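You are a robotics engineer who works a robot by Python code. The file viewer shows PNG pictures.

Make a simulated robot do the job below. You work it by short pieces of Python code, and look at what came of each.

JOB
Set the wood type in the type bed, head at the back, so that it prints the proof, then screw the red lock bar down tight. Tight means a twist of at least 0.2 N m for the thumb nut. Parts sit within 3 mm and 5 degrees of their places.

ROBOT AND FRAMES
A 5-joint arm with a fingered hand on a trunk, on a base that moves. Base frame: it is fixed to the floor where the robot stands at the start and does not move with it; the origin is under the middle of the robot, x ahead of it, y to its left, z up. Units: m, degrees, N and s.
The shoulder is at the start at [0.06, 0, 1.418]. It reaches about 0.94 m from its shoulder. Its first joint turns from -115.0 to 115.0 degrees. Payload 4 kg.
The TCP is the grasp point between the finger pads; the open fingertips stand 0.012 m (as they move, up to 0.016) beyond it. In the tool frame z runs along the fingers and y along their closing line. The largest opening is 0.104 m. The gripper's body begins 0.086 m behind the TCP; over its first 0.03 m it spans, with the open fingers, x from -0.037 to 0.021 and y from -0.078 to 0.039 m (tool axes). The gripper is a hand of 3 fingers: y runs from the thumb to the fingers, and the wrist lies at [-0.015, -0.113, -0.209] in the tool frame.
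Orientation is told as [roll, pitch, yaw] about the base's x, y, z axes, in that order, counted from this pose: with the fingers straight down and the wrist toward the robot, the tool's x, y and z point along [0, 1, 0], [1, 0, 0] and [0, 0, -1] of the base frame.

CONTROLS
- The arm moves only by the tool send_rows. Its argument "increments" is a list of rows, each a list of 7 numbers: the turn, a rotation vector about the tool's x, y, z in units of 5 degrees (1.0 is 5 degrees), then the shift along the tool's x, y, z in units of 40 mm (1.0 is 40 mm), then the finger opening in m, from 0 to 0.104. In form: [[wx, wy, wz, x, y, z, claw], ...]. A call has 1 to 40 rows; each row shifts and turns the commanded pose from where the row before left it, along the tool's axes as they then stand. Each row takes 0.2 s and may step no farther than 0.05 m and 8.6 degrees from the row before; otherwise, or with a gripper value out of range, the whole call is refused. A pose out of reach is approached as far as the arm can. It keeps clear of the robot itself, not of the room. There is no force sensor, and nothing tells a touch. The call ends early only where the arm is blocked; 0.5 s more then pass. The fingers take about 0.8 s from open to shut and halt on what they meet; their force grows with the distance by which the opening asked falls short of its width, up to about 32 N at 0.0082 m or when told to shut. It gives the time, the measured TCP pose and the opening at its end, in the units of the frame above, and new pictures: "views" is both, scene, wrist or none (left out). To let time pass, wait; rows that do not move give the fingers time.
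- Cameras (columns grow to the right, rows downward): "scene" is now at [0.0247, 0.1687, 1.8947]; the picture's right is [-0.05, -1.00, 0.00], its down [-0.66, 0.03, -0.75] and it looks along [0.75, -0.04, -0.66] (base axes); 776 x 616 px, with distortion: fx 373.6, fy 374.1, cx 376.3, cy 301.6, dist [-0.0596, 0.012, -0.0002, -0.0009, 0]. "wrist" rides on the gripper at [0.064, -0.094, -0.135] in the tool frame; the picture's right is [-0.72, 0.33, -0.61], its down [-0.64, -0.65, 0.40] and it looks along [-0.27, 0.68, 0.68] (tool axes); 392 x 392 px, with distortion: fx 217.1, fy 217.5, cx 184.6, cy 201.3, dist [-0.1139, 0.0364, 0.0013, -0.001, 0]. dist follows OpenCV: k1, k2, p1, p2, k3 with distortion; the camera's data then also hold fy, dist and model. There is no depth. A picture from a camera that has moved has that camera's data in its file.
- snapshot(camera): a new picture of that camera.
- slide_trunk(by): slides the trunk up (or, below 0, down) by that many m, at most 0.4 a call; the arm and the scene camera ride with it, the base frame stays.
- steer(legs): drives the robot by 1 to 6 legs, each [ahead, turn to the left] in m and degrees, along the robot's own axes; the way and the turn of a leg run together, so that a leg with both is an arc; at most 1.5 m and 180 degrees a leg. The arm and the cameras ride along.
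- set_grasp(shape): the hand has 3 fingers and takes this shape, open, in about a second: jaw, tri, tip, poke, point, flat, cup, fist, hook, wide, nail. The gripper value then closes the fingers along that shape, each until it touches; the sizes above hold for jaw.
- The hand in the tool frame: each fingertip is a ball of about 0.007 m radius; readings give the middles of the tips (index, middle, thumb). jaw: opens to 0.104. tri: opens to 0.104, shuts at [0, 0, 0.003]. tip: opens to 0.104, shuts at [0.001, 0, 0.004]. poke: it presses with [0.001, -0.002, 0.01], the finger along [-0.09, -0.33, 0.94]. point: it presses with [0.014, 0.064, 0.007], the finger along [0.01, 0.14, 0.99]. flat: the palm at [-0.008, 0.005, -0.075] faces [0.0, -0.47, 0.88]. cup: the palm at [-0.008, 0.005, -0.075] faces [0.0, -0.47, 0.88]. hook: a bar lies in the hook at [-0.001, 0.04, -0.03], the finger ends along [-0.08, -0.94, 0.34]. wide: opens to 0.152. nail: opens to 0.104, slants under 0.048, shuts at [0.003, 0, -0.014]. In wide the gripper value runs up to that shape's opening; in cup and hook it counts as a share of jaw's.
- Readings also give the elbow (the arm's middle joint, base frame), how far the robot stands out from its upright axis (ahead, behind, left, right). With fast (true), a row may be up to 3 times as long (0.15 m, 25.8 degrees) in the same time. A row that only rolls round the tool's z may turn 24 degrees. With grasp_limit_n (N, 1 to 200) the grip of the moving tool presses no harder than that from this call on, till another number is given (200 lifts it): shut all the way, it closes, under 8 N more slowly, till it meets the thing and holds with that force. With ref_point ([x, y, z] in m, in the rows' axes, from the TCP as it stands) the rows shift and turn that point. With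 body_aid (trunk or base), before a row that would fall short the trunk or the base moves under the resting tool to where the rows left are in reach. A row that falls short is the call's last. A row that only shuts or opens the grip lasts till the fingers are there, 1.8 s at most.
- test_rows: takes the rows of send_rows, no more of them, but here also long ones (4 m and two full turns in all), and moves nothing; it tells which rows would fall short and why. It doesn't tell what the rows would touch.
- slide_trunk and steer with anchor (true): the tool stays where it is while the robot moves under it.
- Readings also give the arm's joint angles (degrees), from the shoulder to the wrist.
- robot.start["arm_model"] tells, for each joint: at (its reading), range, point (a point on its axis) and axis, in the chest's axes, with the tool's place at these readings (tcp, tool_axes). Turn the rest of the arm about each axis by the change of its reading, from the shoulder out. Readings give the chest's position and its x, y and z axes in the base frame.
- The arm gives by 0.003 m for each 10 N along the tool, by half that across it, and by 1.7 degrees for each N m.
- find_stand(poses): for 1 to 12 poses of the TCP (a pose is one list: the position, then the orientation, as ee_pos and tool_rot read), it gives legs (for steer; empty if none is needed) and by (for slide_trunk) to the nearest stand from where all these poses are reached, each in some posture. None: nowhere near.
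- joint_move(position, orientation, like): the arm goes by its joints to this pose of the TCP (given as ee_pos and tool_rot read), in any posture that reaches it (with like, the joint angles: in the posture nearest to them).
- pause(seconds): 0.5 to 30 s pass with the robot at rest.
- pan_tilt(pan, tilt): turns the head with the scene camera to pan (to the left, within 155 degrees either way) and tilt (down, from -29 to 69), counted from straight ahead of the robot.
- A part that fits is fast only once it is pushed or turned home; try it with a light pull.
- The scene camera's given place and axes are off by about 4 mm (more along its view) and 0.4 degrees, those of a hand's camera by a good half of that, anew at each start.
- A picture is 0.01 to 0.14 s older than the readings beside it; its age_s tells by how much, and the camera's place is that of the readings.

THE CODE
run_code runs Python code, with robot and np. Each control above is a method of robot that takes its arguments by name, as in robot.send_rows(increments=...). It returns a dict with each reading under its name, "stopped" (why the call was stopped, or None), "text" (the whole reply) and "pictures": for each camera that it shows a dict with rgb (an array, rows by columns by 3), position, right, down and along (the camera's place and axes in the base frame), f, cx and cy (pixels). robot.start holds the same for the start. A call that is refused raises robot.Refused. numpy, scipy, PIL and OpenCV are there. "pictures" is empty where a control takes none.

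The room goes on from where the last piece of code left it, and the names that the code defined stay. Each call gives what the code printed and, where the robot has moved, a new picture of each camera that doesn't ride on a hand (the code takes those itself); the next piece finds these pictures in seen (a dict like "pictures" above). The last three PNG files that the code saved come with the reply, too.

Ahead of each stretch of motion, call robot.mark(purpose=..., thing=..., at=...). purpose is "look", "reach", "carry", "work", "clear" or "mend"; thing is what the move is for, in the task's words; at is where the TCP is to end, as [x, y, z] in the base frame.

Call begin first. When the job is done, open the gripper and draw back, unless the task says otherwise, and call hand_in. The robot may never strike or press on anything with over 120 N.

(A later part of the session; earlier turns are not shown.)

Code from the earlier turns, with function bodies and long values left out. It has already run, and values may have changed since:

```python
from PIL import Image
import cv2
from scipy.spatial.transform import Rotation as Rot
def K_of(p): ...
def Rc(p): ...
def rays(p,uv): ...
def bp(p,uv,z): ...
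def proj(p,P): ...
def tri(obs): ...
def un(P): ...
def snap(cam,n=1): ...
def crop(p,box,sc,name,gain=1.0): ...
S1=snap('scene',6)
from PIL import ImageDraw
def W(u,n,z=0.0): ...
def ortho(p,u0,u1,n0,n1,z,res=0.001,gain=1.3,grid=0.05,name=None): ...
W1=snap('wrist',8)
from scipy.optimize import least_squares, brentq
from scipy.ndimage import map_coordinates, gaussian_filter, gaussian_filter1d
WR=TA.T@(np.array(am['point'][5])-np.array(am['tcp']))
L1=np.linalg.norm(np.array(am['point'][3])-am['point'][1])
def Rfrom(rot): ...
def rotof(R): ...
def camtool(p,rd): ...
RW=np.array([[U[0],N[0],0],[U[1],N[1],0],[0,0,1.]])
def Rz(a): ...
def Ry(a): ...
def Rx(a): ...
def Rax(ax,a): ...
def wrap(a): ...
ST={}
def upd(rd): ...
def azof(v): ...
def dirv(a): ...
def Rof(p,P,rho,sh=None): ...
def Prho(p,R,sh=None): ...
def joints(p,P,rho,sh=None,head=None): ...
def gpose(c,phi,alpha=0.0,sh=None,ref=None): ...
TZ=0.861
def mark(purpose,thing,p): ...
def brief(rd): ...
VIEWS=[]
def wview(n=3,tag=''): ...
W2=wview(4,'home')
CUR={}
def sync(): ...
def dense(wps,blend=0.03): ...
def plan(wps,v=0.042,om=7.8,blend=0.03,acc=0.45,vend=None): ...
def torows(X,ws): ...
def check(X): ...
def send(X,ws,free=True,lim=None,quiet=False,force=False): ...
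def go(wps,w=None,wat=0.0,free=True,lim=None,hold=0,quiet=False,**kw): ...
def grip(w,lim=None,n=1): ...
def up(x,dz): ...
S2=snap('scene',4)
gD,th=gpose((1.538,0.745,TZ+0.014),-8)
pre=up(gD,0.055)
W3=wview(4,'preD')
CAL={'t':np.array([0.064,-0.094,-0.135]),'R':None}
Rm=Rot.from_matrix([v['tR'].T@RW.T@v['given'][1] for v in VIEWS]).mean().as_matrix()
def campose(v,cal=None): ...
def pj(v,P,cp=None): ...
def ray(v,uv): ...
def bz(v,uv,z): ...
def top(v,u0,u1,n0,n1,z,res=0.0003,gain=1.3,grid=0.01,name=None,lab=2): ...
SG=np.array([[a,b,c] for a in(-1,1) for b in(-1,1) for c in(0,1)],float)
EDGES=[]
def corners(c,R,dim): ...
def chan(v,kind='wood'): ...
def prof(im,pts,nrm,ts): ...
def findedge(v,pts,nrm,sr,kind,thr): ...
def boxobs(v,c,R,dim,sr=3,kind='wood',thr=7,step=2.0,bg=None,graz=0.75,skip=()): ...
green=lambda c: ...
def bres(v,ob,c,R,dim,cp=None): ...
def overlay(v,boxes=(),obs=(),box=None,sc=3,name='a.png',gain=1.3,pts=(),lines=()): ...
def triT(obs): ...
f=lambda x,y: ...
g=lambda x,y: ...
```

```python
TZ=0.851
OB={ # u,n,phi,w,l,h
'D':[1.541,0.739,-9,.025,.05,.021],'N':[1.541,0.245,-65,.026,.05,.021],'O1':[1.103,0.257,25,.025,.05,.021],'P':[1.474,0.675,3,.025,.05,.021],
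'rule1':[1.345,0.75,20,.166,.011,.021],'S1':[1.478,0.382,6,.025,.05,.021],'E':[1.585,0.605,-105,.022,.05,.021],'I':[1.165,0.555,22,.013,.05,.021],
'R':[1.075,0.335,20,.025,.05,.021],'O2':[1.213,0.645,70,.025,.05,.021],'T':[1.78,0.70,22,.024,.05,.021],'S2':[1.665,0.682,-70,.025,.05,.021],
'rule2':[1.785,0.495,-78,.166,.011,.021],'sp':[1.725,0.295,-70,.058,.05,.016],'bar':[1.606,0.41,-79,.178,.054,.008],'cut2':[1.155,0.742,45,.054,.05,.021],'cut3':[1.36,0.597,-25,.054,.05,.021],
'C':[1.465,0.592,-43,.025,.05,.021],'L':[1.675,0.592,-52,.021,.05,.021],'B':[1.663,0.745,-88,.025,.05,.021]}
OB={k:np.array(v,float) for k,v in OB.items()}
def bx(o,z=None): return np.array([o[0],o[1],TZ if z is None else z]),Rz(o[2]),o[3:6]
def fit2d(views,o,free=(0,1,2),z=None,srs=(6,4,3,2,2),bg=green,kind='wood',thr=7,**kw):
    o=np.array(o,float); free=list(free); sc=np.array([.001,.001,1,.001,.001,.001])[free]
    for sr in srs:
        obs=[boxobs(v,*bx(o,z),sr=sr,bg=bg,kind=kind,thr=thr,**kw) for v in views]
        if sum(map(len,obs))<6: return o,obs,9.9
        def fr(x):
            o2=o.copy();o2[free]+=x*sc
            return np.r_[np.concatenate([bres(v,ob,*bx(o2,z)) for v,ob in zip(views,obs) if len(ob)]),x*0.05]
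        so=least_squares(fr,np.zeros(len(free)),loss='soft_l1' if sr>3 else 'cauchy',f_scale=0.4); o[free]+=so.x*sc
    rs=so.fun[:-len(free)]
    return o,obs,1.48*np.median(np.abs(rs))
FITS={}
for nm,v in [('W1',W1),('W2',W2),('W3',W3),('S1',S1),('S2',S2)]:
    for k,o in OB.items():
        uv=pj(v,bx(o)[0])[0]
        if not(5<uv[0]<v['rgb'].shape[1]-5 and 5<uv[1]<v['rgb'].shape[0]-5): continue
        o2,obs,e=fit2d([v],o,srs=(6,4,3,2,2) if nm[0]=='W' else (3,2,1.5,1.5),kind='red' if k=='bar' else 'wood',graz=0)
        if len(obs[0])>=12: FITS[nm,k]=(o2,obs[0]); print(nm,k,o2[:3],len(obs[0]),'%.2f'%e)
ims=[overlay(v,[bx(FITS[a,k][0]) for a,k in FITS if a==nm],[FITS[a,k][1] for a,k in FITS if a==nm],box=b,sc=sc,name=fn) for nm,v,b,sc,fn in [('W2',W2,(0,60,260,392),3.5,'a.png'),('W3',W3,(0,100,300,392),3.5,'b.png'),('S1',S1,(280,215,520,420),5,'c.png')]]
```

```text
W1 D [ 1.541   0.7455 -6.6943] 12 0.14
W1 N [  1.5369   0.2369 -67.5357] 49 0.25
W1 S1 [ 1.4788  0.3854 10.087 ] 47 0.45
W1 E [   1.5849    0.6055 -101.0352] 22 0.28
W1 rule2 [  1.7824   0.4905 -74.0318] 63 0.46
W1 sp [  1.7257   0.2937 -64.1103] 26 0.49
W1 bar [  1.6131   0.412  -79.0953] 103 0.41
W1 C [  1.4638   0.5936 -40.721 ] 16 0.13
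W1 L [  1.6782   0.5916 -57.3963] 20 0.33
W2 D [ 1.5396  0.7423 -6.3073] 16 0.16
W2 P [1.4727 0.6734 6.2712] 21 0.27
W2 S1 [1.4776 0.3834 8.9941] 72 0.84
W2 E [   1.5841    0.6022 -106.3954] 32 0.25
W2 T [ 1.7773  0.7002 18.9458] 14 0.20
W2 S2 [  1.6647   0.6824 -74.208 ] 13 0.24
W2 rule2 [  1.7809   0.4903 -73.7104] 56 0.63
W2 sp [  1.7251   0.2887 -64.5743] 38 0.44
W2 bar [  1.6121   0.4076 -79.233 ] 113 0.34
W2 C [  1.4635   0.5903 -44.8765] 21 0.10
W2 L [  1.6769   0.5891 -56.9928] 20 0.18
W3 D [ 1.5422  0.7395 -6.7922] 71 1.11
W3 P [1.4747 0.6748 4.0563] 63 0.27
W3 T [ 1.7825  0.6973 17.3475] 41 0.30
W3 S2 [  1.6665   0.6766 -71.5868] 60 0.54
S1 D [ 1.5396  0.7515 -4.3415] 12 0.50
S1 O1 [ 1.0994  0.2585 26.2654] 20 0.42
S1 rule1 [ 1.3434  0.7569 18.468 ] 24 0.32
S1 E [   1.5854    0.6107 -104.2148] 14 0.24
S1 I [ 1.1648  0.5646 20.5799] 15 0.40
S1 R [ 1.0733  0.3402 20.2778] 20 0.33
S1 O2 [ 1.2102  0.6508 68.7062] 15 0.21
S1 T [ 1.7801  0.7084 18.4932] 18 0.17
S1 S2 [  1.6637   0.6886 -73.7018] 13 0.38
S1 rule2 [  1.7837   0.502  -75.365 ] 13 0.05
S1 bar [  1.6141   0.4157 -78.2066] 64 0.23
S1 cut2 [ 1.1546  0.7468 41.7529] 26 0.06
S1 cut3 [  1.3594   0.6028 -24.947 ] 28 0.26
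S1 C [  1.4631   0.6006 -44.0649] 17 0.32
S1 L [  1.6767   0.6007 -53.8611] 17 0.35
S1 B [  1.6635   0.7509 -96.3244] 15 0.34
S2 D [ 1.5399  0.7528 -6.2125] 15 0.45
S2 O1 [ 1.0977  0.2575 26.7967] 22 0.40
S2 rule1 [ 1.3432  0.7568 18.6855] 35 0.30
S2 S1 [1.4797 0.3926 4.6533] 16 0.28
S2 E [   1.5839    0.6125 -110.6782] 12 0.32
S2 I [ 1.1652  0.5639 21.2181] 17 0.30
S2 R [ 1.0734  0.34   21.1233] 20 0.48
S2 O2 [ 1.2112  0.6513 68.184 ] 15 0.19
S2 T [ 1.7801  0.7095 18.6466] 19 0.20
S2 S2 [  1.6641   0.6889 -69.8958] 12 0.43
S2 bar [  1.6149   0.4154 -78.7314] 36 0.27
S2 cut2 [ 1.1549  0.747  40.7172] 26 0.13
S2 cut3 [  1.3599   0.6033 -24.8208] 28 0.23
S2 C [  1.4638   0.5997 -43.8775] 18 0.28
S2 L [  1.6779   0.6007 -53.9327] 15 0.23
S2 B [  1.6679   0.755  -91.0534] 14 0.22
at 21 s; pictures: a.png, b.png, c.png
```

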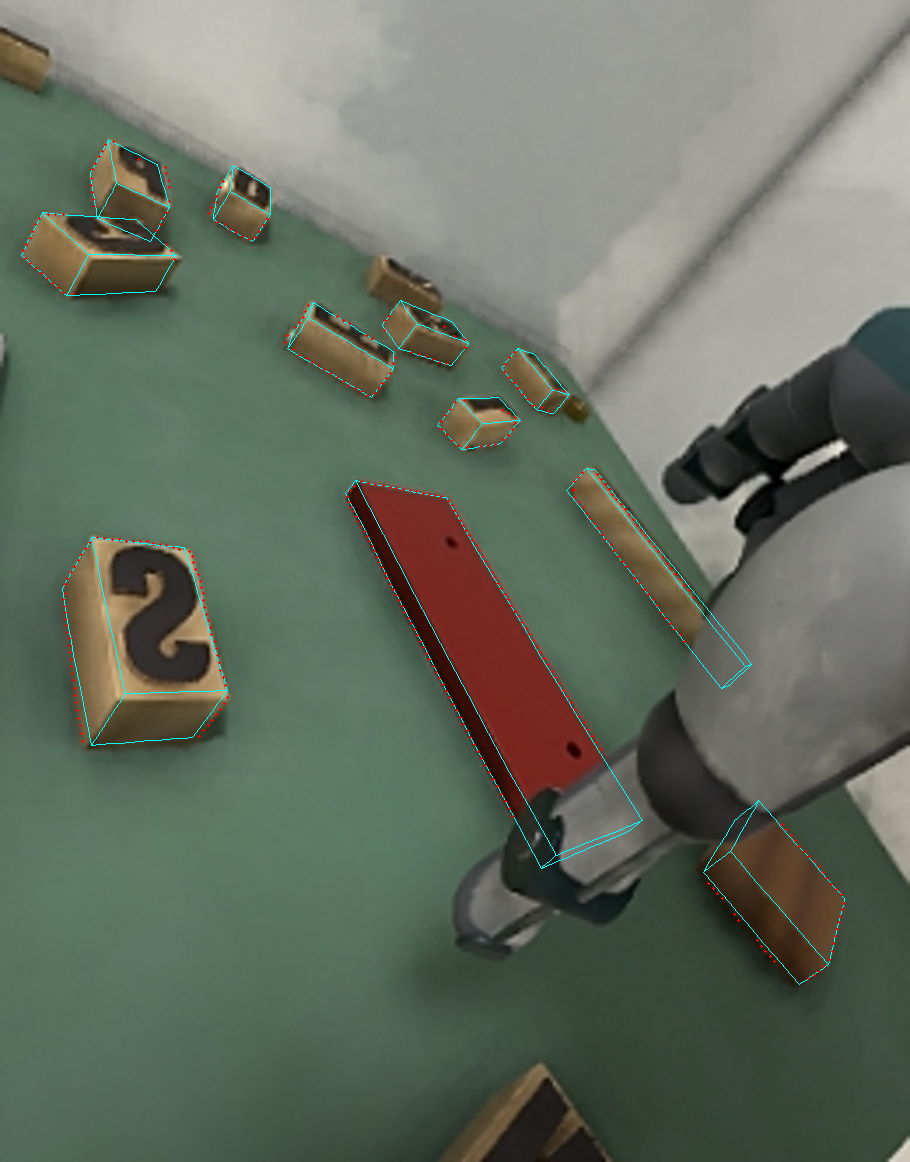

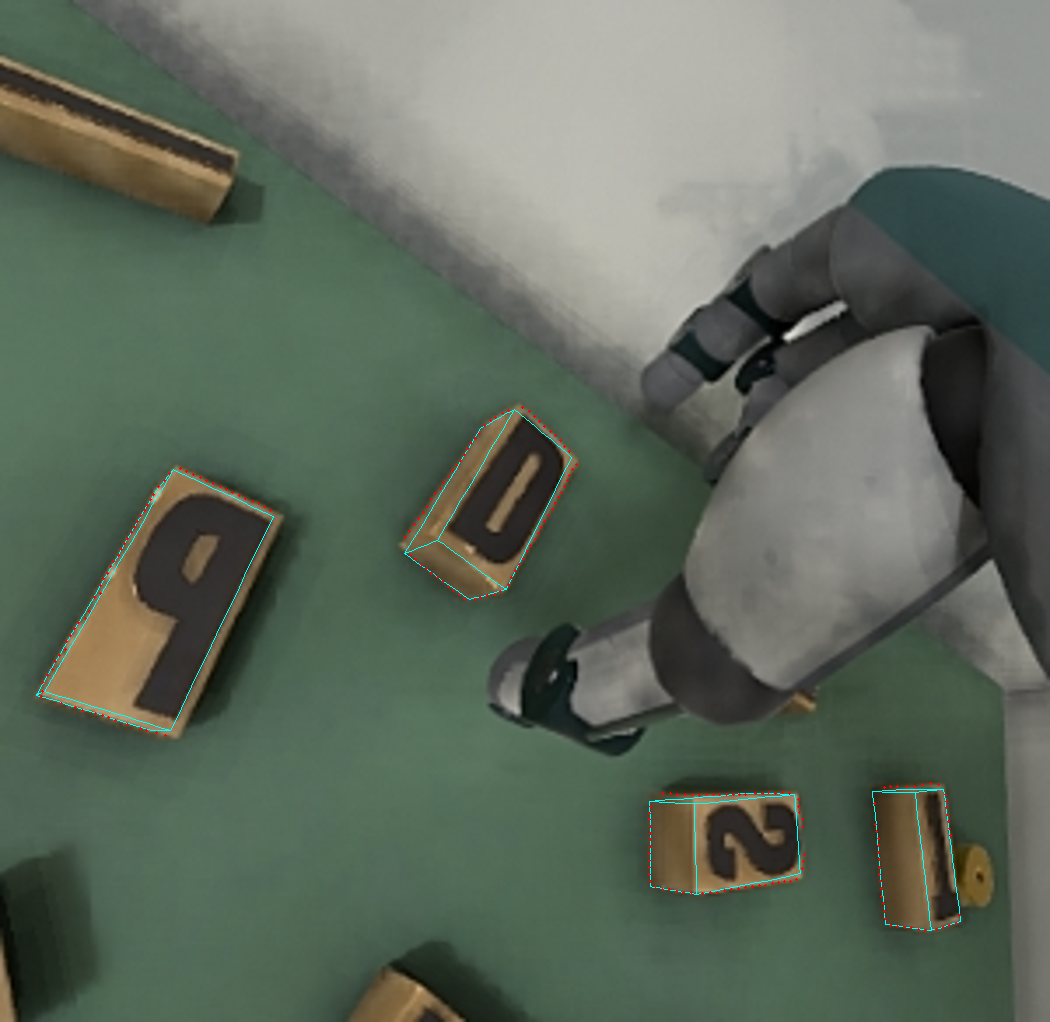

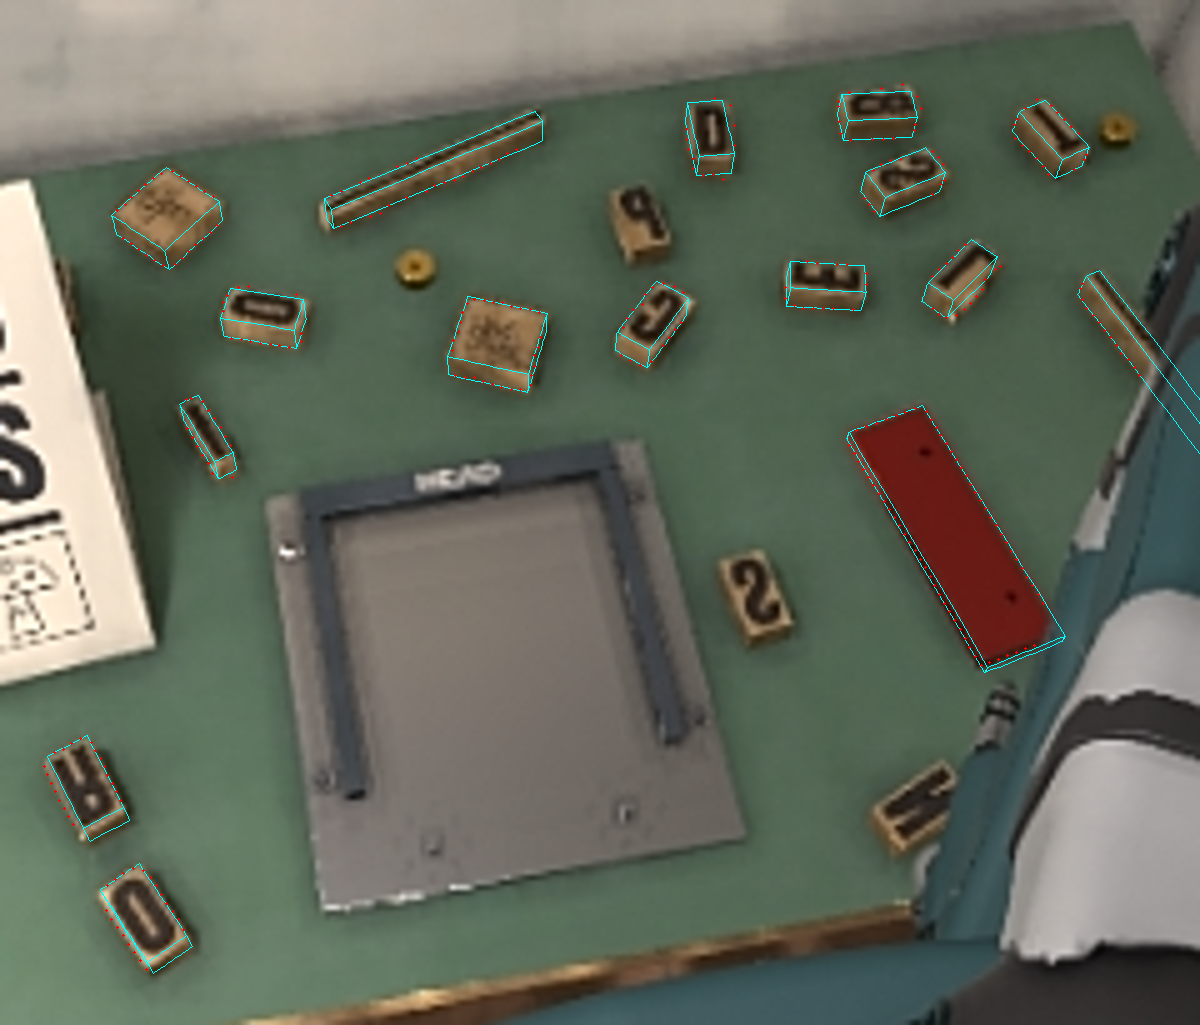

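```python
CAL0={'t':CAL['t'].copy(),'R':CAL['R'].copy()}
LET=['D','N','O1','P','S1','E','I','R','O2','T','S2','C','L','B']
WKEY={'O1':'O','O2':'O','S1':'S','S2':'S'}
for k in OB:
    c=[FITS[a,k][0] for a in('W3','W2','W1') if (a,k) in FITS]
    if c: OB[k][:3]=c[0][:3]
    else: OB[k][:3]=FITS['S1',k][0][:3]-[0,0.006,0]
def bundle(data,verbose=True):
    """data: list of (view,key,obs)"""
    global TZ
    vs=[];[vs.append(d[0]) for d in data if not any(d[0] is x for x in vs)]
    ks=sorted({d[1] for d in data}); names=['cal%d'%i for i in range(6)]+['tz','l','h']
    dimn={}
    for k in ks:
        names+=[k+'_u',k+'_n',k+'_a']
        kk=k.split('@')[0]
        if kk in LET or kk.startswith('cut'): dimn[k]=('w'+WKEY.get(kk,kk),'l','h')
        elif kk.startswith('rule'): dimn[k]=('wrule','lrule','h')
        else: dimn[k]=('w'+kk,'l'+kk,'h'+kk)
        for n_ in dimn[k]:
            if n_ not in names: names.append(n_)
    ix={n_:i for i,n_ in enumerate(names)}; nv=len(names); x0=np.zeros(nv+6*len(vs)); sg=np.ones_like(x0)
    x0[:3]=CAL0['t']*1e3; sg[:3]=2.0; sg[3:6]=0.25; x0[ix['tz']]=TZ*1e3; sg[ix['tz']]=20
    for k in ks:
        o=OB[k]; x0[ix[k+'_u']]=o[0]*1e3;x0[ix[k+'_n']]=o[1]*1e3;x0[ix[k+'_a']]=o[2]; sg[[ix[k+'_u'],ix[k+'_n'],ix[k+'_a']]]=20
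        for j,n_ in enumerate(dimn[k]): x0[ix[n_]]=o[3+j]*1e3; sg[ix[n_]]=4
    for i,v in enumerate(vs): sg[nv+6*i:nv+6*i+6]=[.4]*3+[.08]*3 if 'tp' in v else [5]*3+[.5]*3
    def unpack(x):
        cal={'t':x[:3]/1e3,'R':Rot.from_rotvec(np.radians(x[3:6])).as_matrix()@CAL0['R']}
        for i,v in enumerate(vs): y=x[nv+6*i:nv+6*i+6]; v['d']=np.r_[y[:3]/1e3,np.radians(y[3:])]
        os_={k:np.array([x[ix[k+'_u']]/1e3,x[ix[k+'_n']]/1e3,x[ix[k+'_a']]]+[x[ix[n_]]/1e3 for n_ in dimn[k]]) for k in ks}
        return cal,os_,x[ix['tz']]/1e3
    def fr(x):
        cal,os_,tz=unpack(x); cps={id(v):campose(v,cal) for v in vs}; out=[]
        for v,k,ob in data:
            e=bres(v,ob,*bx(os_[k],tz),cp=cps[id(v)])/0.6
            out.append(np.sign(e)*np.sqrt(np.log1p(e*e)))
        return np.r_[np.concatenate(out),(x-x0)/sg]
    xs=x0.copy(); xs[:3]=CAL['t']*1e3; xs[3:6]=np.degrees(Rot.from_matrix(CAL['R']@CAL0['R'].T).as_rotvec())
    so=least_squares(fr,xs,x_scale=np.minimum(sg,1),max_nfev=25); cal,os_,TZ=unpack(so.x); CAL.update(cal); OB.update(os_)
    sd=np.sqrt(np.diag(np.linalg.inv(so.jac.T@so.jac)))
    if verbose:
        print({n_:'%.2f+-%.2f'%(so.x[i],sd[i]) for n_,i in ix.items() if n_[-2:] not in('_u','_n','_a')})
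        for v in vs: print(v.get('tag','scene'),(v['d'][:3]*1e3).round(1),np.degrees(v['d'][3:]).round(2))
        print('rms px',0.6*1.48*np.median(np.abs(so.fun[:-len(x0)])))
VV={'W1':W1,'W2':W2,'W3':W3,'S1':S1,'S2':S2}
bundle([(VV[a],k,FITS[a,k][1]) for a,k in FITS],False)
for it in range(2):
    data=[(VV[a],k,boxobs(VV[a],*bx(OB[k]),sr=1.5,bg=green,kind='red' if k=='bar' else 'wood',graz=0.4)) for a,k in FITS]
    data=[d for d in data if len(d[2])>5]; bundle(data,it==1)
for k,o in OB.items(): print(k,o)
```

```text
{'cal0': '65.37+-1.64', 'cal1': '-93.01+-1.16', 'cal2': '-133.76+-1.57', 'cal3': '0.14+-0.09', 'cal4': '-0.07+-0.08', 'cal5': '0.02+-0.11', 'tz': '852.39+-1.51', 'l': '50.92+-0.21', 'h': '21.07+-0.23', 'wB': '28.59+-1.61', 'wC': '23.88+-0.66', 'wD': '27.23+-0.22', 'wE': '22.28+-1.01', 'wI': '14.65+-0.75', 'wL': '23.74+-0.76', 'wN': '26.79+-0.35', 'wO': '28.12+-0.51', 'wP': '27.01+-0.16', 'wR': '29.12+-0.57', 'wS': '26.51+-0.17', 'wT': '24.36+-0.64', 'wbar': '171.46+-0.63', 'lbar': '52.43+-0.49', 'hbar': '9.77+-0.34', 'wcut2': '53.98+-0.91', 'wcut3': '51.84+-0.81', 'wrule': '167.87+-1.42', 'lrule': '13.81+-0.58', 'wsp': '60.42+-0.88', 'lsp': '49.75+-1.71', 'hsp': '17.69+-0.81'}
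start [-0.1 -0.2 -0.1] [-0.01 -0.01 -0.  ]
home [0.3 0.2 0.2] [-0.02 -0.05 -0.04]
preD [-0.2  0.   0. ] [-0.02  0.08 -0.  ]
scene [-0.5 -2.3 -2.9] [-0.07  0.05 -0.23]
scene [ 0.7 -2.3 -2.4] [-0.12  0.11 -0.2 ]
rms px 0.18729172076860112
D [  1.5406   0.7417 -10.2348   0.0272   0.0509   0.0211]
N [  1.5375   0.2383 -67.5744   0.0268   0.0509   0.0211]
O1 [ 1.0993  0.2527 26.4894  0.0281  0.0509  0.0211]
P [1.4746 0.6774 3.9214 0.027  0.0509 0.0211]
rule1 [ 1.3448  0.7489 19.4543  0.1679  0.0138  0.0211]
S1 [1.4786 0.3848 6.59   0.0265 0.0509 0.0211]
E [   1.5841    0.6026 -107.455     0.0223    0.0509    0.0211]
I [ 1.1666  0.5561 19.9282  0.0147  0.0509  0.0211]
R [ 1.0727  0.3336 20.3609  0.0291  0.0509  0.0211]
O2 [ 1.2128  0.6447 68.5528  0.0281  0.0509  0.0211]
T [ 1.778   0.6996 17.76    0.0244  0.0509  0.0211]
S2 [  1.664    0.6789 -73.7038   0.0265   0.0509   0.0211]
rule2 [  1.7833   0.4926 -75.5249   0.1679   0.0138   0.0211]
sp [  1.7229   0.2919 -65.1973   0.0604   0.0497   0.0177]
bar [  1.6117   0.4096 -78.8732   0.1715   0.0524   0.0098]
cut2 [ 1.1567  0.7391 41.1044  0.054   0.0509  0.0211]
cut3 [  1.36     0.5951 -24.4444   0.0518   0.0509   0.0211]
C [  1.4643   0.592  -42.8677   0.0239   0.0509   0.0211]
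L [  1.6776   0.591  -52.9771   0.0237   0.0509   0.0211]
B [  1.6649   0.7426 -90.9099   0.0286   0.0509   0.0211]
at 21 s; pictures: none, as the robot has not moved
```

```python
def ballpts(v,c,rad=0.007):
    cp=campose(v); d=c-cp[0]; d/=np.linalg.norm(d); a=np.cross(d,[0,0,1.]);a/=np.linalg.norm(a);b=np.cross(d,a)
    t=np.linspace(0,2*np.pi,25); return c+rad*(np.cos(t)[:,None]*a+np.sin(t)[:,None]*b)
def balls(v):
    L=[]
    for i in (0,2):
        P=ballpts(v,v['tp']+v['tR']@v['tips'][i]); L+=list(zip(P[:-1],P[1:]))
    return L
a=overlay(W3,lines=balls(W3),box=(120,180,240,330),sc=5,name=None,gain=1.6); b=overlay(W2,lines=balls(W2),box=(110,180,230,340),sc=5,name=None,gain=1.6)
def side(ims,name):
    o=Image.new('RGB',(sum(i.width for i in ims),max(i.height for i in ims)));x=0
    for i in ims:o.paste(i,(x,0));x+=i.width
    o.save(name)
side([a,b],'a.png')
```

```text
at 21 s; pictures: a.png
```

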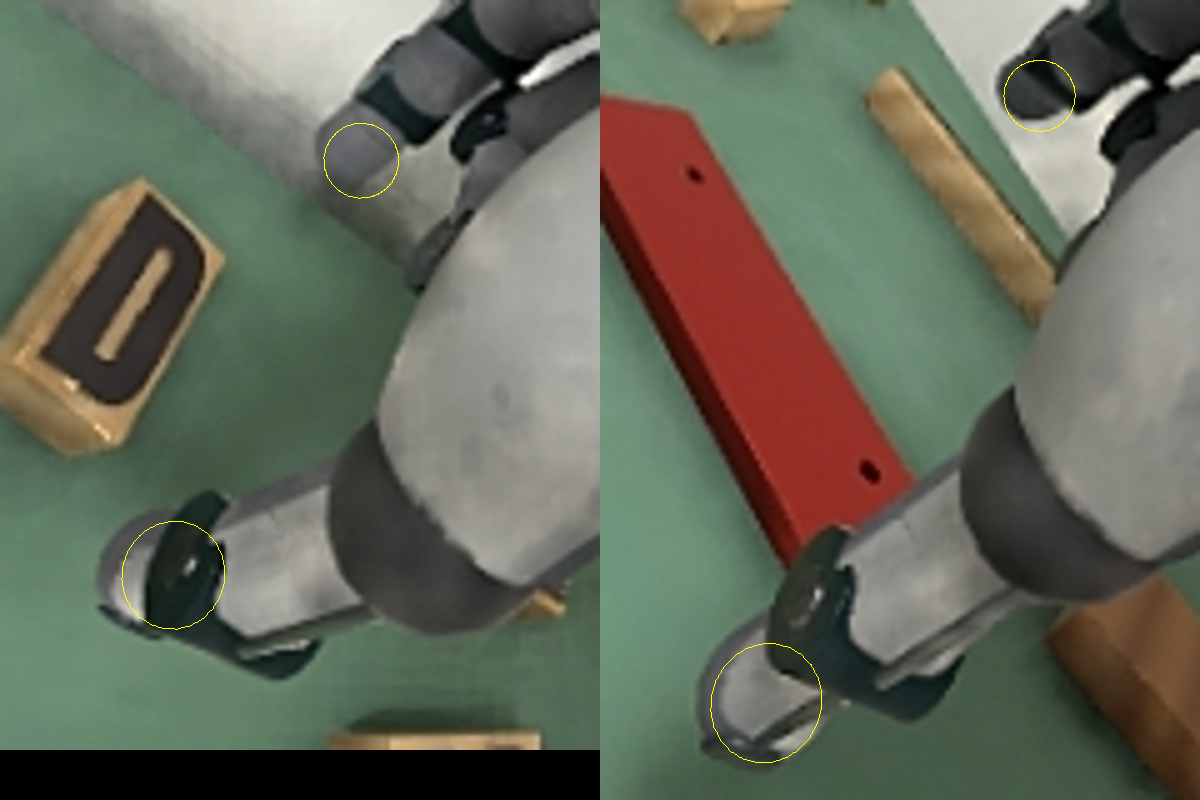

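```python
REF=np.array([0.0005,-0.0007,0.0035]); GH=0.013
o=OB['D']; gD,th=gpose((o[0],o[1],TZ+GH),o[2]); print(th)
mark('reach','wood type D',gD)
go([up(gD,0.03),gD],v=[0.03,0.015],blend=0.012)
v=wview(3,'atD'); o2,obs,e=fit2d([v],OB['D'],srs=(4,3,2,2)); print(o2,e)
overlay(v,[bx(o2)],obs,lines=balls(v),box=(60,140,300,380),sc=4)
print(ST['R'].T@(np.r_[o2[:2],TZ+GH]-ST['p']))
```

```text
-2.289382991359232
t 22.8 rows 6 err mm [-1.5 -1.5 -1.4] deg [-0.  -0.   0.1] w 0.0696  
[  1.5404   0.7409 -10.2794   0.0272   0.0509   0.0211] 0.16072384298304082
[-0.0008  0.0002  0.0021]
at 23 s; pictures: scene, a.png
```

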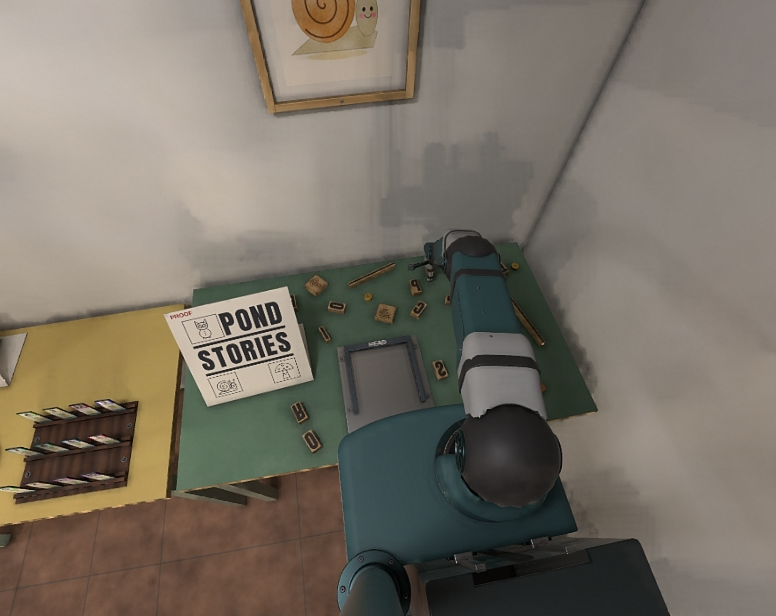

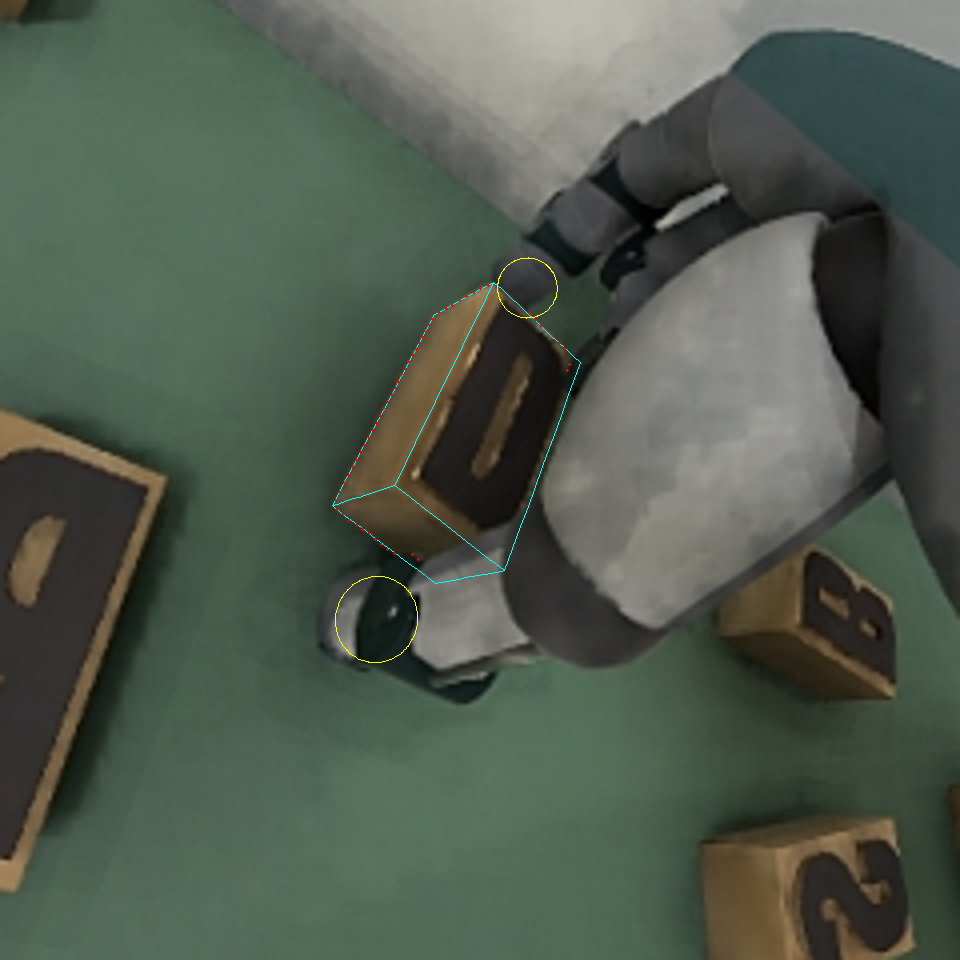

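```python
WD0=v
grip(0.0,lim=4)
v=wview(3,'Dheld'); o2,obs,e=fit2d([v],OB['D'],srs=(4,3,2,2)); print(o2,e)
overlay(v,[bx(o2)],obs,lines=balls(v),box=(60,140,300,380),sc=4,gain=1.6)
print(ST['rd']['text'])
```

```text
grip t 24.1 w 0.0477 tips [-0.0001, 0.0297, 0.0036] [0.0007, -0.0342, 0.0029] dp [ 0.1 -0.1  0. ]
[ 1.5399  0.7382 -9.6905  0.0272  0.0509  0.0211] 0.12894541466907297
time_s: 24.1
ee_pos: [1.6864, -0.2743, 0.8675]
tool_rot: [-2.3, 0.0, 44.9]
width: 0.0477
shape: tip
fingertips: [[-0.0001, 0.0297, 0.0036], [-0.0089, -0.0042, -0.0489], [0.0007, -0.0342, 0.0029]]
joint angles: [11.3, 96.2, 0.0, 48.4, 0.0, -1.7, -3.9]
elbow: [1.4342, -0.5163, 1.3437]
joints allow a turn about the tool's z of: [0.0, 0.0]
trunk travel left (down, up): [-0.931, 0.059]
robot x, y, heading: [1.1497, -0.7871, 53.1]
stands out: [0.785, 0.286, 0.326, 0.326]
chest position: [1.1506, -0.7877, 1.4179]
chest axes: [[0.6002, 0.7999, 0.0], [-0.7999, 0.6002, -0.0001], [0.0, 0.0001, 1.0]]
head pan, tilt: [-8.1, 58.0]
at 24 s; pictures: scene, a.png
```

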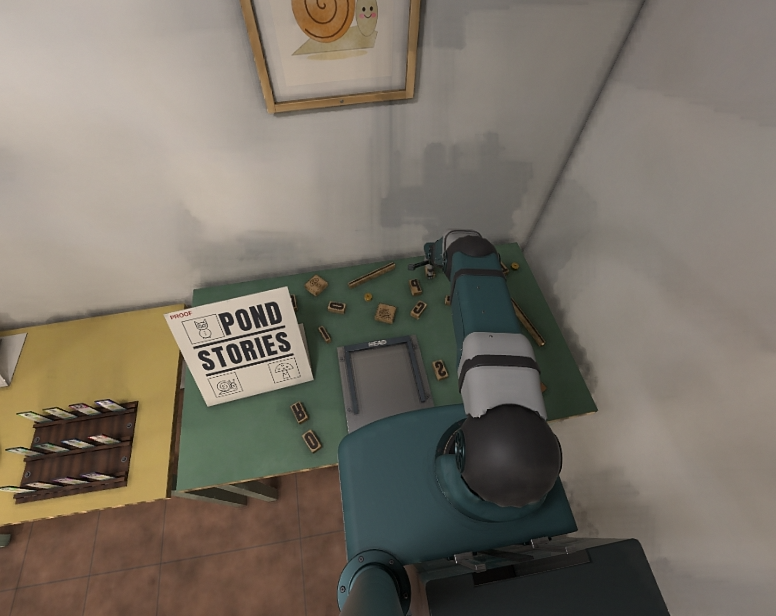

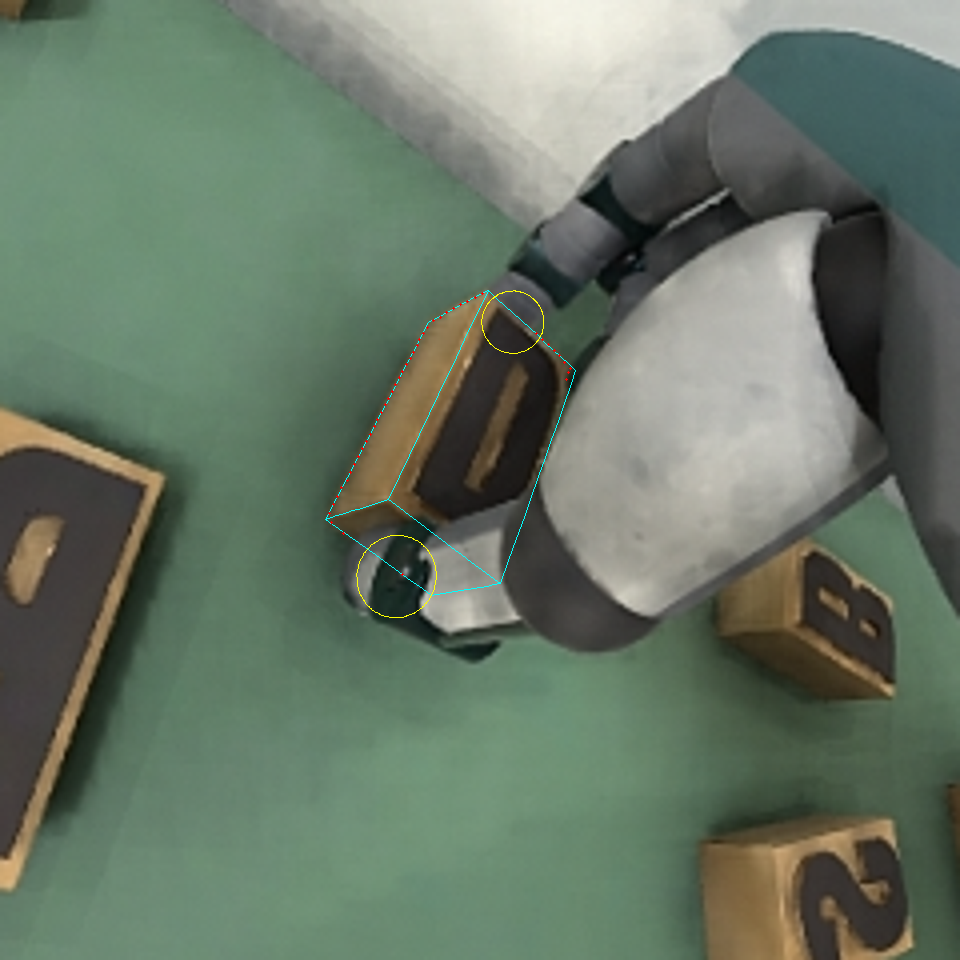

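```python
REF=np.array([0.0003,-0.002,0.0033])
HG=0.0225
def glyph(v,c,R,dim,hg=None,res=0.0002,mar=0.0007):
    hg=HG if hg is None else hg
    xs=np.arange(-dim[0]/2,dim[0]/2,res); ys=np.arange(-dim[1]/2,dim[1]/2,res); xx,yy=np.meshgrid(xs,ys)
    uv=pj(v,c+np.stack([xx,yy,np.full_like(xx,hg)],-1).reshape(-1,3)@R.T)
    im=map_coordinates(chan(v),[uv[:,1],uv[:,0]],order=3,mode='nearest').reshape(xx.shape); im=gaussian_filter(im,1.0)
    lo,hi=np.percentile(im,15),np.percentile(im,88)
    cs,_=cv2.findContours((im<(lo+hi)/2).astype(np.uint8),cv2.RETR_LIST,cv2.CHAIN_APPROX_NONE)
    gy,gx=np.gradient(gaussian_filter(im,1.5)); P=[];Nn=[]
    for cn in cs:
        if len(cn)<40: continue
        for x,y in cn[::5,0]:
            if abs(xs[x])>dim[0]/2-mar or abs(ys[y])>dim[1]/2-mar: continue
            g=-np.array([gx[y,x],gy[y,x],0]); P.append([xs[x],ys[y],hg]); Nn.append(g/(np.linalg.norm(g)+1e-9))
    G=np.c_[P,Nn]
    ob=gobs(v,c,R,G,1.2); cc,d=ray(v,ob[:,3:5]); cl=R.T@(cc-c); dl=d@R
    G=G[ob[:,7].astype(int)].copy(); G[:,:3]=cl+dl*((hg-cl[2])/dl[:,2])[:,None]
    return G
def gobs(v,c,R,G,sr,thr=7):
    cp=campose(v); P=c+G[:,:3]@R.T; T=np.c_[-G[:,4],G[:,3],np.zeros(len(G))]@R.T
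    uv=pj(v,P,cp); tg=pj(v,P+1e-4*T,cp)-uv; tg/=np.linalg.norm(tg,axis=1,keepdims=True)+1e-12; nr=np.c_[tg[:,1],-tg[:,0]]
    nr*=np.sign(((pj(v,P+1e-4*G[:,3:6]@R.T,cp)-uv)*nr).sum(1))[:,None]
    H,Wd=v['rgb'].shape[:2]; d,ok,st=findedge(v,uv,nr,sr,'wood',thr); q=uv+d[:,None]*nr
    ok&=(uv[:,0]>3)&(uv[:,0]<Wd-4)&(uv[:,1]>3)&(uv[:,1]<H-4)
    if 'mask' in v: ok&=~(map_coordinates(v['mask'].astype(float),[q[:,1],q[:,0]],order=0,mode='nearest')>0.5)
    return np.c_[G[:,:3],q,nr,np.arange(len(G))][ok]
ONE=np.ones(3)
for hg in (0.021,0.022,0.023,0.024):
    out=[]
    for k,va,vb in [('S1',W2,W1),('D',W3,WD0),('P',W3,WD0),('P',W3,W2)]:
        G=glyph(va,*bx(OB[k]),hg=hg); c,R,dim=bx(OB[k]); ob=gobs(vb,c,R,G,2); e=bres(vb,ob,c,R,ONE)
        out.append('%s %.2f bb %s'%(k,np.median(np.abs(e)),(np.r_[np.percentile(G[:,0],[2,98]),np.percentile(G[:,1],[1,99])]*1e3).round(1)))
    print(hg,out)
```

```text
0.021 ['S1 0.28 bb [-10.3  11.7 -21.5  24.1]', 'D 0.56 bb [-11.   11.6 -22.2  23.8]', 'P 0.61 bb [-10.8  11.5 -23.1  23.2]', 'P 0.19 bb [-10.8  11.5 -23.1  23.2]']
0.022 ['S1 0.22 bb [-11.   12.5 -22.2  25. ]', 'D 0.39 bb [-11.2  11.2 -22.7  23.1]', 'P 0.48 bb [-10.8  13.3 -23.1  25. ]', 'P 0.43 bb [-10.8  13.3 -23.1  25. ]']
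0.023 ['S1 0.25 bb [-11.4  12.4 -23.2  23.9]', 'D 0.37 bb [-11.5  13.  -23.1  24.8]', 'P 0.44 bb [-10.9  13.2 -23.2  24.8]', 'P 0.69 bb [-10.9  13.2 -23.2  24.8]']
0.024 ['S1 0.36 bb [-11.7  11.8 -23.7  22.9]', 'D 0.41 bb [-11.8  12.6 -23.7  24. ]', 'P 0.50 bb [-11.   13.1 -23.3  24.5]', 'P 0.95 bb [-11.   13.1 -23.3  24.5]']
at 24 s; pictures: none, as the robot has not moved
```

```python
def polymask(pl):
    m=np.zeros((392,392),np.uint8); cv2.fillPoly(m,[np.round(np.array(pl)).astype(np.int32)],1); return m>0
HM50=polymask([(60+x/4-.5,140+y/4-.5) for x,y in [(336,600),(342,540),(380,524),(420,514),(440,516),(516,484),(532,466),(540,418),(570,370),(636,290),(600,290),(560,310),(505,270),(530,215),(620,130),(740,20),(1330,100),(1330,1010),(960,700),(890,480),(660,630),(590,660),(490,670),(400,635)]])
def fit6(v,c,R,dim,G=None,srs=(5,3,2,1.5),bg=None,kind='wood',sp=0.004,sa=8.0,thr=7,extra=None,graz=0.6):
    c0,R0=c.copy(),R.copy(); x=np.zeros(6); m=np.array([0,0,dim[2]*0.6])
    def pose(x):
        R=R0@Rot.from_rotvec(np.radians(x[3:])).as_matrix(); return c0+R0@(m+x[:3]/1e3)-R@m,R
    sg=np.r_[np.ones(3)*np.array(sp)*1e3,np.ones(3)*np.array(sa)]
    for sr in srs:
        c,R=pose(x); ob=boxobs(v,c,R,dim,sr=sr,bg=bg,kind=kind,thr=thr,step=1.0,graz=graz); og=gobs(v,c,R,G,min(sr,3)) if G is not None else np.zeros((0,8))
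        def fr(x):
            c,R=pose(x); e=np.r_[bres(v,ob,c,R,dim),bres(v,og,c,R,ONE)]/(0.5 if sr<=3 else 1.2)
            return np.r_[np.sign(e)*np.sqrt(np.log1p(e*e)),x/sg]
        so=least_squares(fr,x); x=so.x
    c,R=pose(x); sd=np.sqrt(np.diag(np.linalg.inv(so.jac.T@so.jac)))
    return c,R,[ob,og],0.5*1.48*np.median(np.abs(so.fun[:-6])),sd
def ang(R):
    e=Rot.from_matrix(R).as_euler('ZXY',degrees=True); return e   # yaw, tilt about the width axis, tilt about the long axis
GL={}
GL['D']=glyph(W3,*bx(OB['D']),mar=0.0013)
v['mask']=HM50
c,R,obs,e,sd=fit6(v,*bx(o2),G=GL['D']); print(c,ang(R),e,sd)
HELD={'k':'D','t':ST['R'].T@(c-ST['p']),'R':ST['R'].T@R}; print(HELD)
def twist_to(c,phi0,th_goal,alpha=0,dz=0.0,step=4):
    f=lambda ph:gpose(c,ph,alpha)[1]-th_goal
    az=azof(np.array(c)-ST['sh']); base=az if abs(wrap(phi0-az))<90 else az+180
    ph1=brentq(f,base-47,base+47); ph0=base+wrap(phi0-base)
    return [gpose(np.array(c)+[0,0,dz],ph,alpha)[0] for ph in np.linspace(ph0,ph1,max(2,int(abs(ph1-ph0)/step)+1))[1:]],ph1
gp,thp=gpose((1.246,0.437,TZ+0.006+GH),180); print('place',gp,thp,joints(gp[:3],gp[3],gp[4]))
cc=CUR['p']+CUR['R']@REF
wp,ph1=twist_to(cc,azof(CUR['R'][:,1]),thp); print(ph1,np.array(wp)[[0,-1]])
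for x in wp[-1:]: 
    Rr=Rof(x[:3],x[3],x[4]); print('wrist',x[:3]+Rr@WR,'cam',x[:3]+Rr@CAL['t'],'body',x[:3]+Rr@np.array([-0.037,0.039,-0.086]))
```

```text
[1.5397 0.738  0.8526] [-9.7661 -0.5475  0.3484] 0.2096256339551926 [0.243  0.401  0.5201 0.4159 0.2525 0.2253]
{'k': 'D', 't': array([-0.    , -0.0028,  0.0149]), 'R': array([[-0.9989,  0.0074, -0.0461],
       [ 0.0069,  0.9999,  0.0096],
       [ 0.0462,  0.0093, -0.9989]])}
place [   1.2444    0.435     0.8743   79.7558 -144.5986] 23.156482938750365 (array([ -29.5248,   94.2212,   57.5666,   70.9179, -144.5986]), np.float64(0.6443094459680194))
-42.60387803876901 [[ 1.5398  0.7408  0.8675 -0.004   0.9719]
 [ 1.5415  0.7394  0.8671 -5.7537 35.4019]]
wrist [1.5355 0.5908 1.0535] cam [1.4731 0.676  1.0158] body [1.6179 0.7221 0.9316]
at 24 s; pictures: none, as the robot has not moved
```

```python
mark('carry','wood type D',gp)
wp,ph1=twist_to(cc,azof(CUR['R'][:,1]),thp,dz=-0.0007)
go(wp,free=False,om=6,blend=0.004)
def inhand(tag,flat=False,show=True,mask=None,**kw):
    v=wview(3,tag); v['mask']=HM50 if mask is None else mask; k=HELD['k']; dim=OB[k][3:6]
    c=ST['p']+ST['R']@HELD['t']; R=ST['R']@HELD['R']
    if flat:
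        m=R.T@(ST['p']+ST['R']@REF-c); R=Rz(azof(R[:,1])); c=ST['p']+ST['R']@REF-R@m
    c,R,obs,e,sd=fit6(v,c,R,dim,G=GL.get(k),**kw)
    HELD['t']=ST['R'].T@(c-ST['p']);HELD['R']=ST['R'].T@R
    print(k,'at',c,'yaw,tilts',ang(R).round(1),'rms %.2f'%e,'n',[len(o) for o in obs],'sd',sd.round(1),'pinch in block',(R.T@(ST['p']+ST['R']@REF-c)*1e3).round(1))
    if show: overlay(v,[(c,R,dim)],obs,box=(100,170,260,330),sc=4,gain=1.6)
    return v,c,R
v,c,R=inhand('Dtw',flat=True,bg=green); print(ST['rd']['fingertips'])
```

```text
t 26.4 rows 10 err mm [ 0.   2.  -0.3] deg [ 0.  -0.1 -0.1] w 0.0425  
D at [1.5401 0.7402 0.854 ] yaw,tilts [-41.6  -0.9   1.1] rms 0.21 n [87, 138] sd [0.1 0.4 0.6 0.5 0.6 0.1] pinch in block [-1.5 -0.3  9.1]
[[-0.0003, 0.0278, 0.0044], [-0.0088, -0.0033, -0.0549], [0.0001, -0.0316, 0.0028]]
at 26 s; pictures: scene, a.png
```

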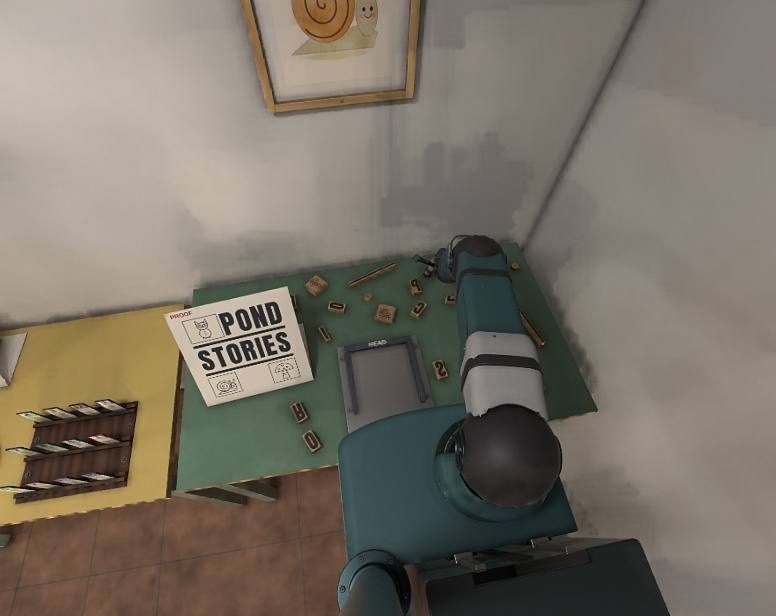

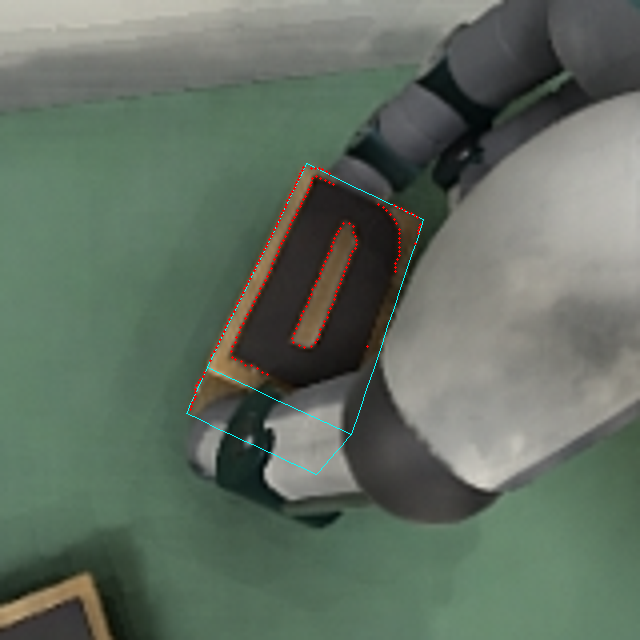

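```python
CARD=np.array([[0.8066,0.546,1.112],[1.1044,0.570,1.112],[1.1195,0.420,0.853],[0.8227,0.394,0.853]])
_a,_b=np.meshgrid(np.linspace(0,1,31),np.linspace(0,1,31))
CARDP=(CARD[0]*((1-_a)*(1-_b))[...,None]+CARD[1]*(_a*(1-_b))[...,None]+CARD[2]*(_a*_b)[...,None]+CARD[3]*((1-_a)*_b)[...,None]).reshape(-1,3)
HS=[((0,0.04,0.003),0.009),((0,-0.04,0.003),0.009),((0,0.05,-0.03),0.012),((-0.01,0.03,-0.04),0.014),((-0.005,-0.045,-0.04),0.014),((-0.008,-0.045,-0.085),0.028),((-0.008,0.015,-0.085),0.028),((-0.01,-0.035,-0.12),0.035),((-0.012,-0.075,-0.16),0.038),((-0.015,-0.113,-0.209),0.05),((0.068,-0.10,-0.142),0.025)]
def clearance(X,sh=None,head=None):
    sh=ST['sh'] if sh is None else sh; out={'table':9,'wall':9,'card':9,'rwall':9}
    for x in np.atleast_2d(X):
        R=Rof(x[:3],x[3],x[4],sh); S=[(x[:3]+R@np.array(p),r_) for p,r_ in HS]
        j,L=joints(x[:3],x[3],x[4],sh,head); wv=x[:3]+R@WR; az=(ST['head'] if head is None else head)-j[0]; A1=np.radians(j[1]+6.3)
        el=sh+L1*(np.sin(A1)*dirv(az)+np.array([0,0,np.cos(A1)]))
        S+=[(wv+(el-wv)*t,0.048) for t in np.linspace(0.1,1,10)]
        for i,(p,r_) in enumerate(S):
            if i>1: out['table']=min(out['table'],p[2]-r_-TZ-0.023)
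            out['wall']=min(out['wall'],0.815-p[1]-r_); out['rwall']=min(out['rwall'],1.93-p[0]-r_); out['card']=min(out['card'],np.linalg.norm(CARDP-p,axis=1).min()-r_)
    return {k:round(float(v),3) for k,v in out.items()}
def bpose(c,phi=0.0,sh=None):
    """arm pose that brings the held part's underside middle to c with heading phi, as level as the arm can; returns X, tilts"""
    sh=ST['sh'] if sh is None else sh; Rd=Rz(phi)@HELD['R'].T; p0=np.array(c)-Rd@HELD['t']; P,rho=Prho(p0,Rd,sh)
    def fr(x):
        R=Rof(x[:3],x[3],x[4],sh); e=np.degrees(Rot.from_matrix(Rz(phi).T@R@HELD['R']).as_rotvec())
        return np.r_[(x[:3]+R@HELD['t']-c)*1e4,e*[3,1,6]]
    x=least_squares(fr,np.r_[p0,P,np.clip(rho,-171,171)],bounds=([-9,-9,-9,-180,-171.5],[9,9,9,180,171.5]),x_scale=[.001,.001,.001,1,1]).x
    return x,ang(Rof(x[:3],x[3],x[4],sh)@HELD['R'])
hov,a_=bpose((1.262,0.432,TZ+0.055),180); print(hov,a_)
x0=CUR['X']; wps=[up(x0,0.05),np.r_[1.44,0.60,0.97,x0[3]*.6+hov[3]*.4,x0[4]*.6+hov[4]*.4],hov]
X,idx=plan(wps,blend=[0.025,0.15]);J,bad=check(X);print(np.c_[X,J][::2].round(3),bad.any(),clearance(X),clearance(bpose((1.246,0.437,TZ+0.006),180)[0]))
```

```text
[   1.2618    0.4304    0.9195   80.328  -146.0869] [-179.9829   -0.0279    0.5223]
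[[   1.542    0.739    0.875   -5.754   35.402   13.078   93.975   57.884  -14.663   35.402]
 [   1.533    0.727    0.921   -2.801   29.177   12.42    83.987   69.115  -12.953   29.177]
 [   1.515    0.703    0.93     3.255   16.409   10.885   79.671   73.424   -6.889   16.409]
 [   1.497    0.679    0.94     9.203    3.869    9.134   76.312   76.387   -0.546    3.869]
 [   1.48     0.655    0.949   15.045   -8.449    7.178   73.689   78.533    5.773   -8.449]
 [   1.463    0.632    0.956   20.778  -20.536    5.      71.909   79.933   11.886  -20.536]
 [   1.445    0.611    0.96    26.402  -32.393    2.595   71.017   80.654   17.681  -32.393]
 [   1.428    0.591    0.961   31.931  -44.051   -0.013   70.857   80.9     23.124  -44.051]
 [   1.41     0.572    0.96    37.383  -55.545   -2.796   71.32    80.761   28.253  -55.545]
 [   1.391    0.554    0.956   42.775  -66.914   -5.728   72.346   80.229   33.151  -66.914]
 [   1.373    0.536    0.951   48.136  -78.215   -8.762   73.694   79.477   37.915  -78.215]
 [   1.354    0.519    0.946   53.49   -89.504  -11.855   75.133   78.679   42.628  -89.504]
 [   1.336    0.501    0.94    58.854 -100.814  -14.99    76.688   77.728   47.389 -100.814]
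 [   1.317    0.483    0.935   64.244 -112.177  -18.15    78.403   76.49    52.301 -112.177]
 [   1.299    0.465    0.93    69.674 -123.624  -21.322   80.346   74.808   57.469 -123.624]
 [   1.28     0.447    0.925   75.156 -135.183  -24.493   82.604   72.498   63.005 -135.183]
 [   1.264    0.432    0.92    79.711 -144.787  -27.093   84.777   69.973   67.911 -144.787]] False {'table': 0.016, 'wall': 0.035, 'card': 0.016, 'rwall': 0.32} {'table': 0.011, 'wall': 0.212, 'card': -0.008, 'rwall': 0.639}
at 26 s; pictures: none, as the robot has not moved
```

```python
for c_ in [(1.246,0.437),(1.246,0.41),(1.246,0.39),(1.27,0.437),(1.27,0.41),(1.28,0.42)]:
    x,a_=bpose((*c_,TZ+0.006),180); print(c_,a_.round(1),clearance(x)['card'],x[:3]+Rof(x[:3],x[3],x[4])@WR)
hov,a_=bpose((1.275,0.415,TZ+0.055),180)
wps=[up(x0,0.05),np.r_[1.44,0.60,0.97,x0[3]*.6+hov[3]*.4,x0[4]*.6+hov[4]*.4],hov]
X,idx=plan(wps,blend=[0.025,0.15]);print(clearance(X))
go(wps,blend=[0.025,0.15],free=False)
v,c,R=inhand('Dhover',show=False); print(ST['rd']['fingertips'])
overlay(v,[(c,R,OB['D'][3:6])],sc=2.7,gain=1.4)
S3=snap('scene',2);crop(S3,(250,230,470,450),4,'b.png',1.3)
```

```text
(1.246, 0.437) [-179.9   -0.2    2.5] -0.008 [1.1469 0.553  1.0529]
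(1.246, 0.41) [-179.8   -0.3    4.7] -0.018 [1.1392 0.5253 1.0492]
(1.246, 0.39) [-179.7   -0.5    6.7] -0.016 [1.1327 0.5045 1.0459]
(1.27, 0.437) [180.   0.  -1.] 0.027 [1.1832 0.5539 1.0582]
(1.27, 0.41) [-180.    -0.1    0.9] 0.019 [1.1764 0.5265 1.0554]
(1.28, 0.42) [180.    0.1  -1.4] 0.037 [1.1946 0.537  1.0587]
{'table': 0.016, 'wall': 0.035, 'card': 0.036, 'rwall': 0.32}
t 33.8 rows 34 err mm [-1.1  1.1 -1.4] deg [ 0.   0.1 -0. ] w 0.0429  
D at [1.2752 0.4159 0.9059] yaw,tilts [-179.5    0.9    4.2] rms 0.27 n [22, 91] sd [0.1 0.5 0.7 0.7 0.3 0.2] pinch in block [-0.9 -0.3  9.1]
[[0.0, 0.0278, 0.0039], [-0.0088, -0.0033, -0.0549], [0.0015, -0.031, 0.0035]]
at 34 s; pictures: scene, a.png, b.png
```

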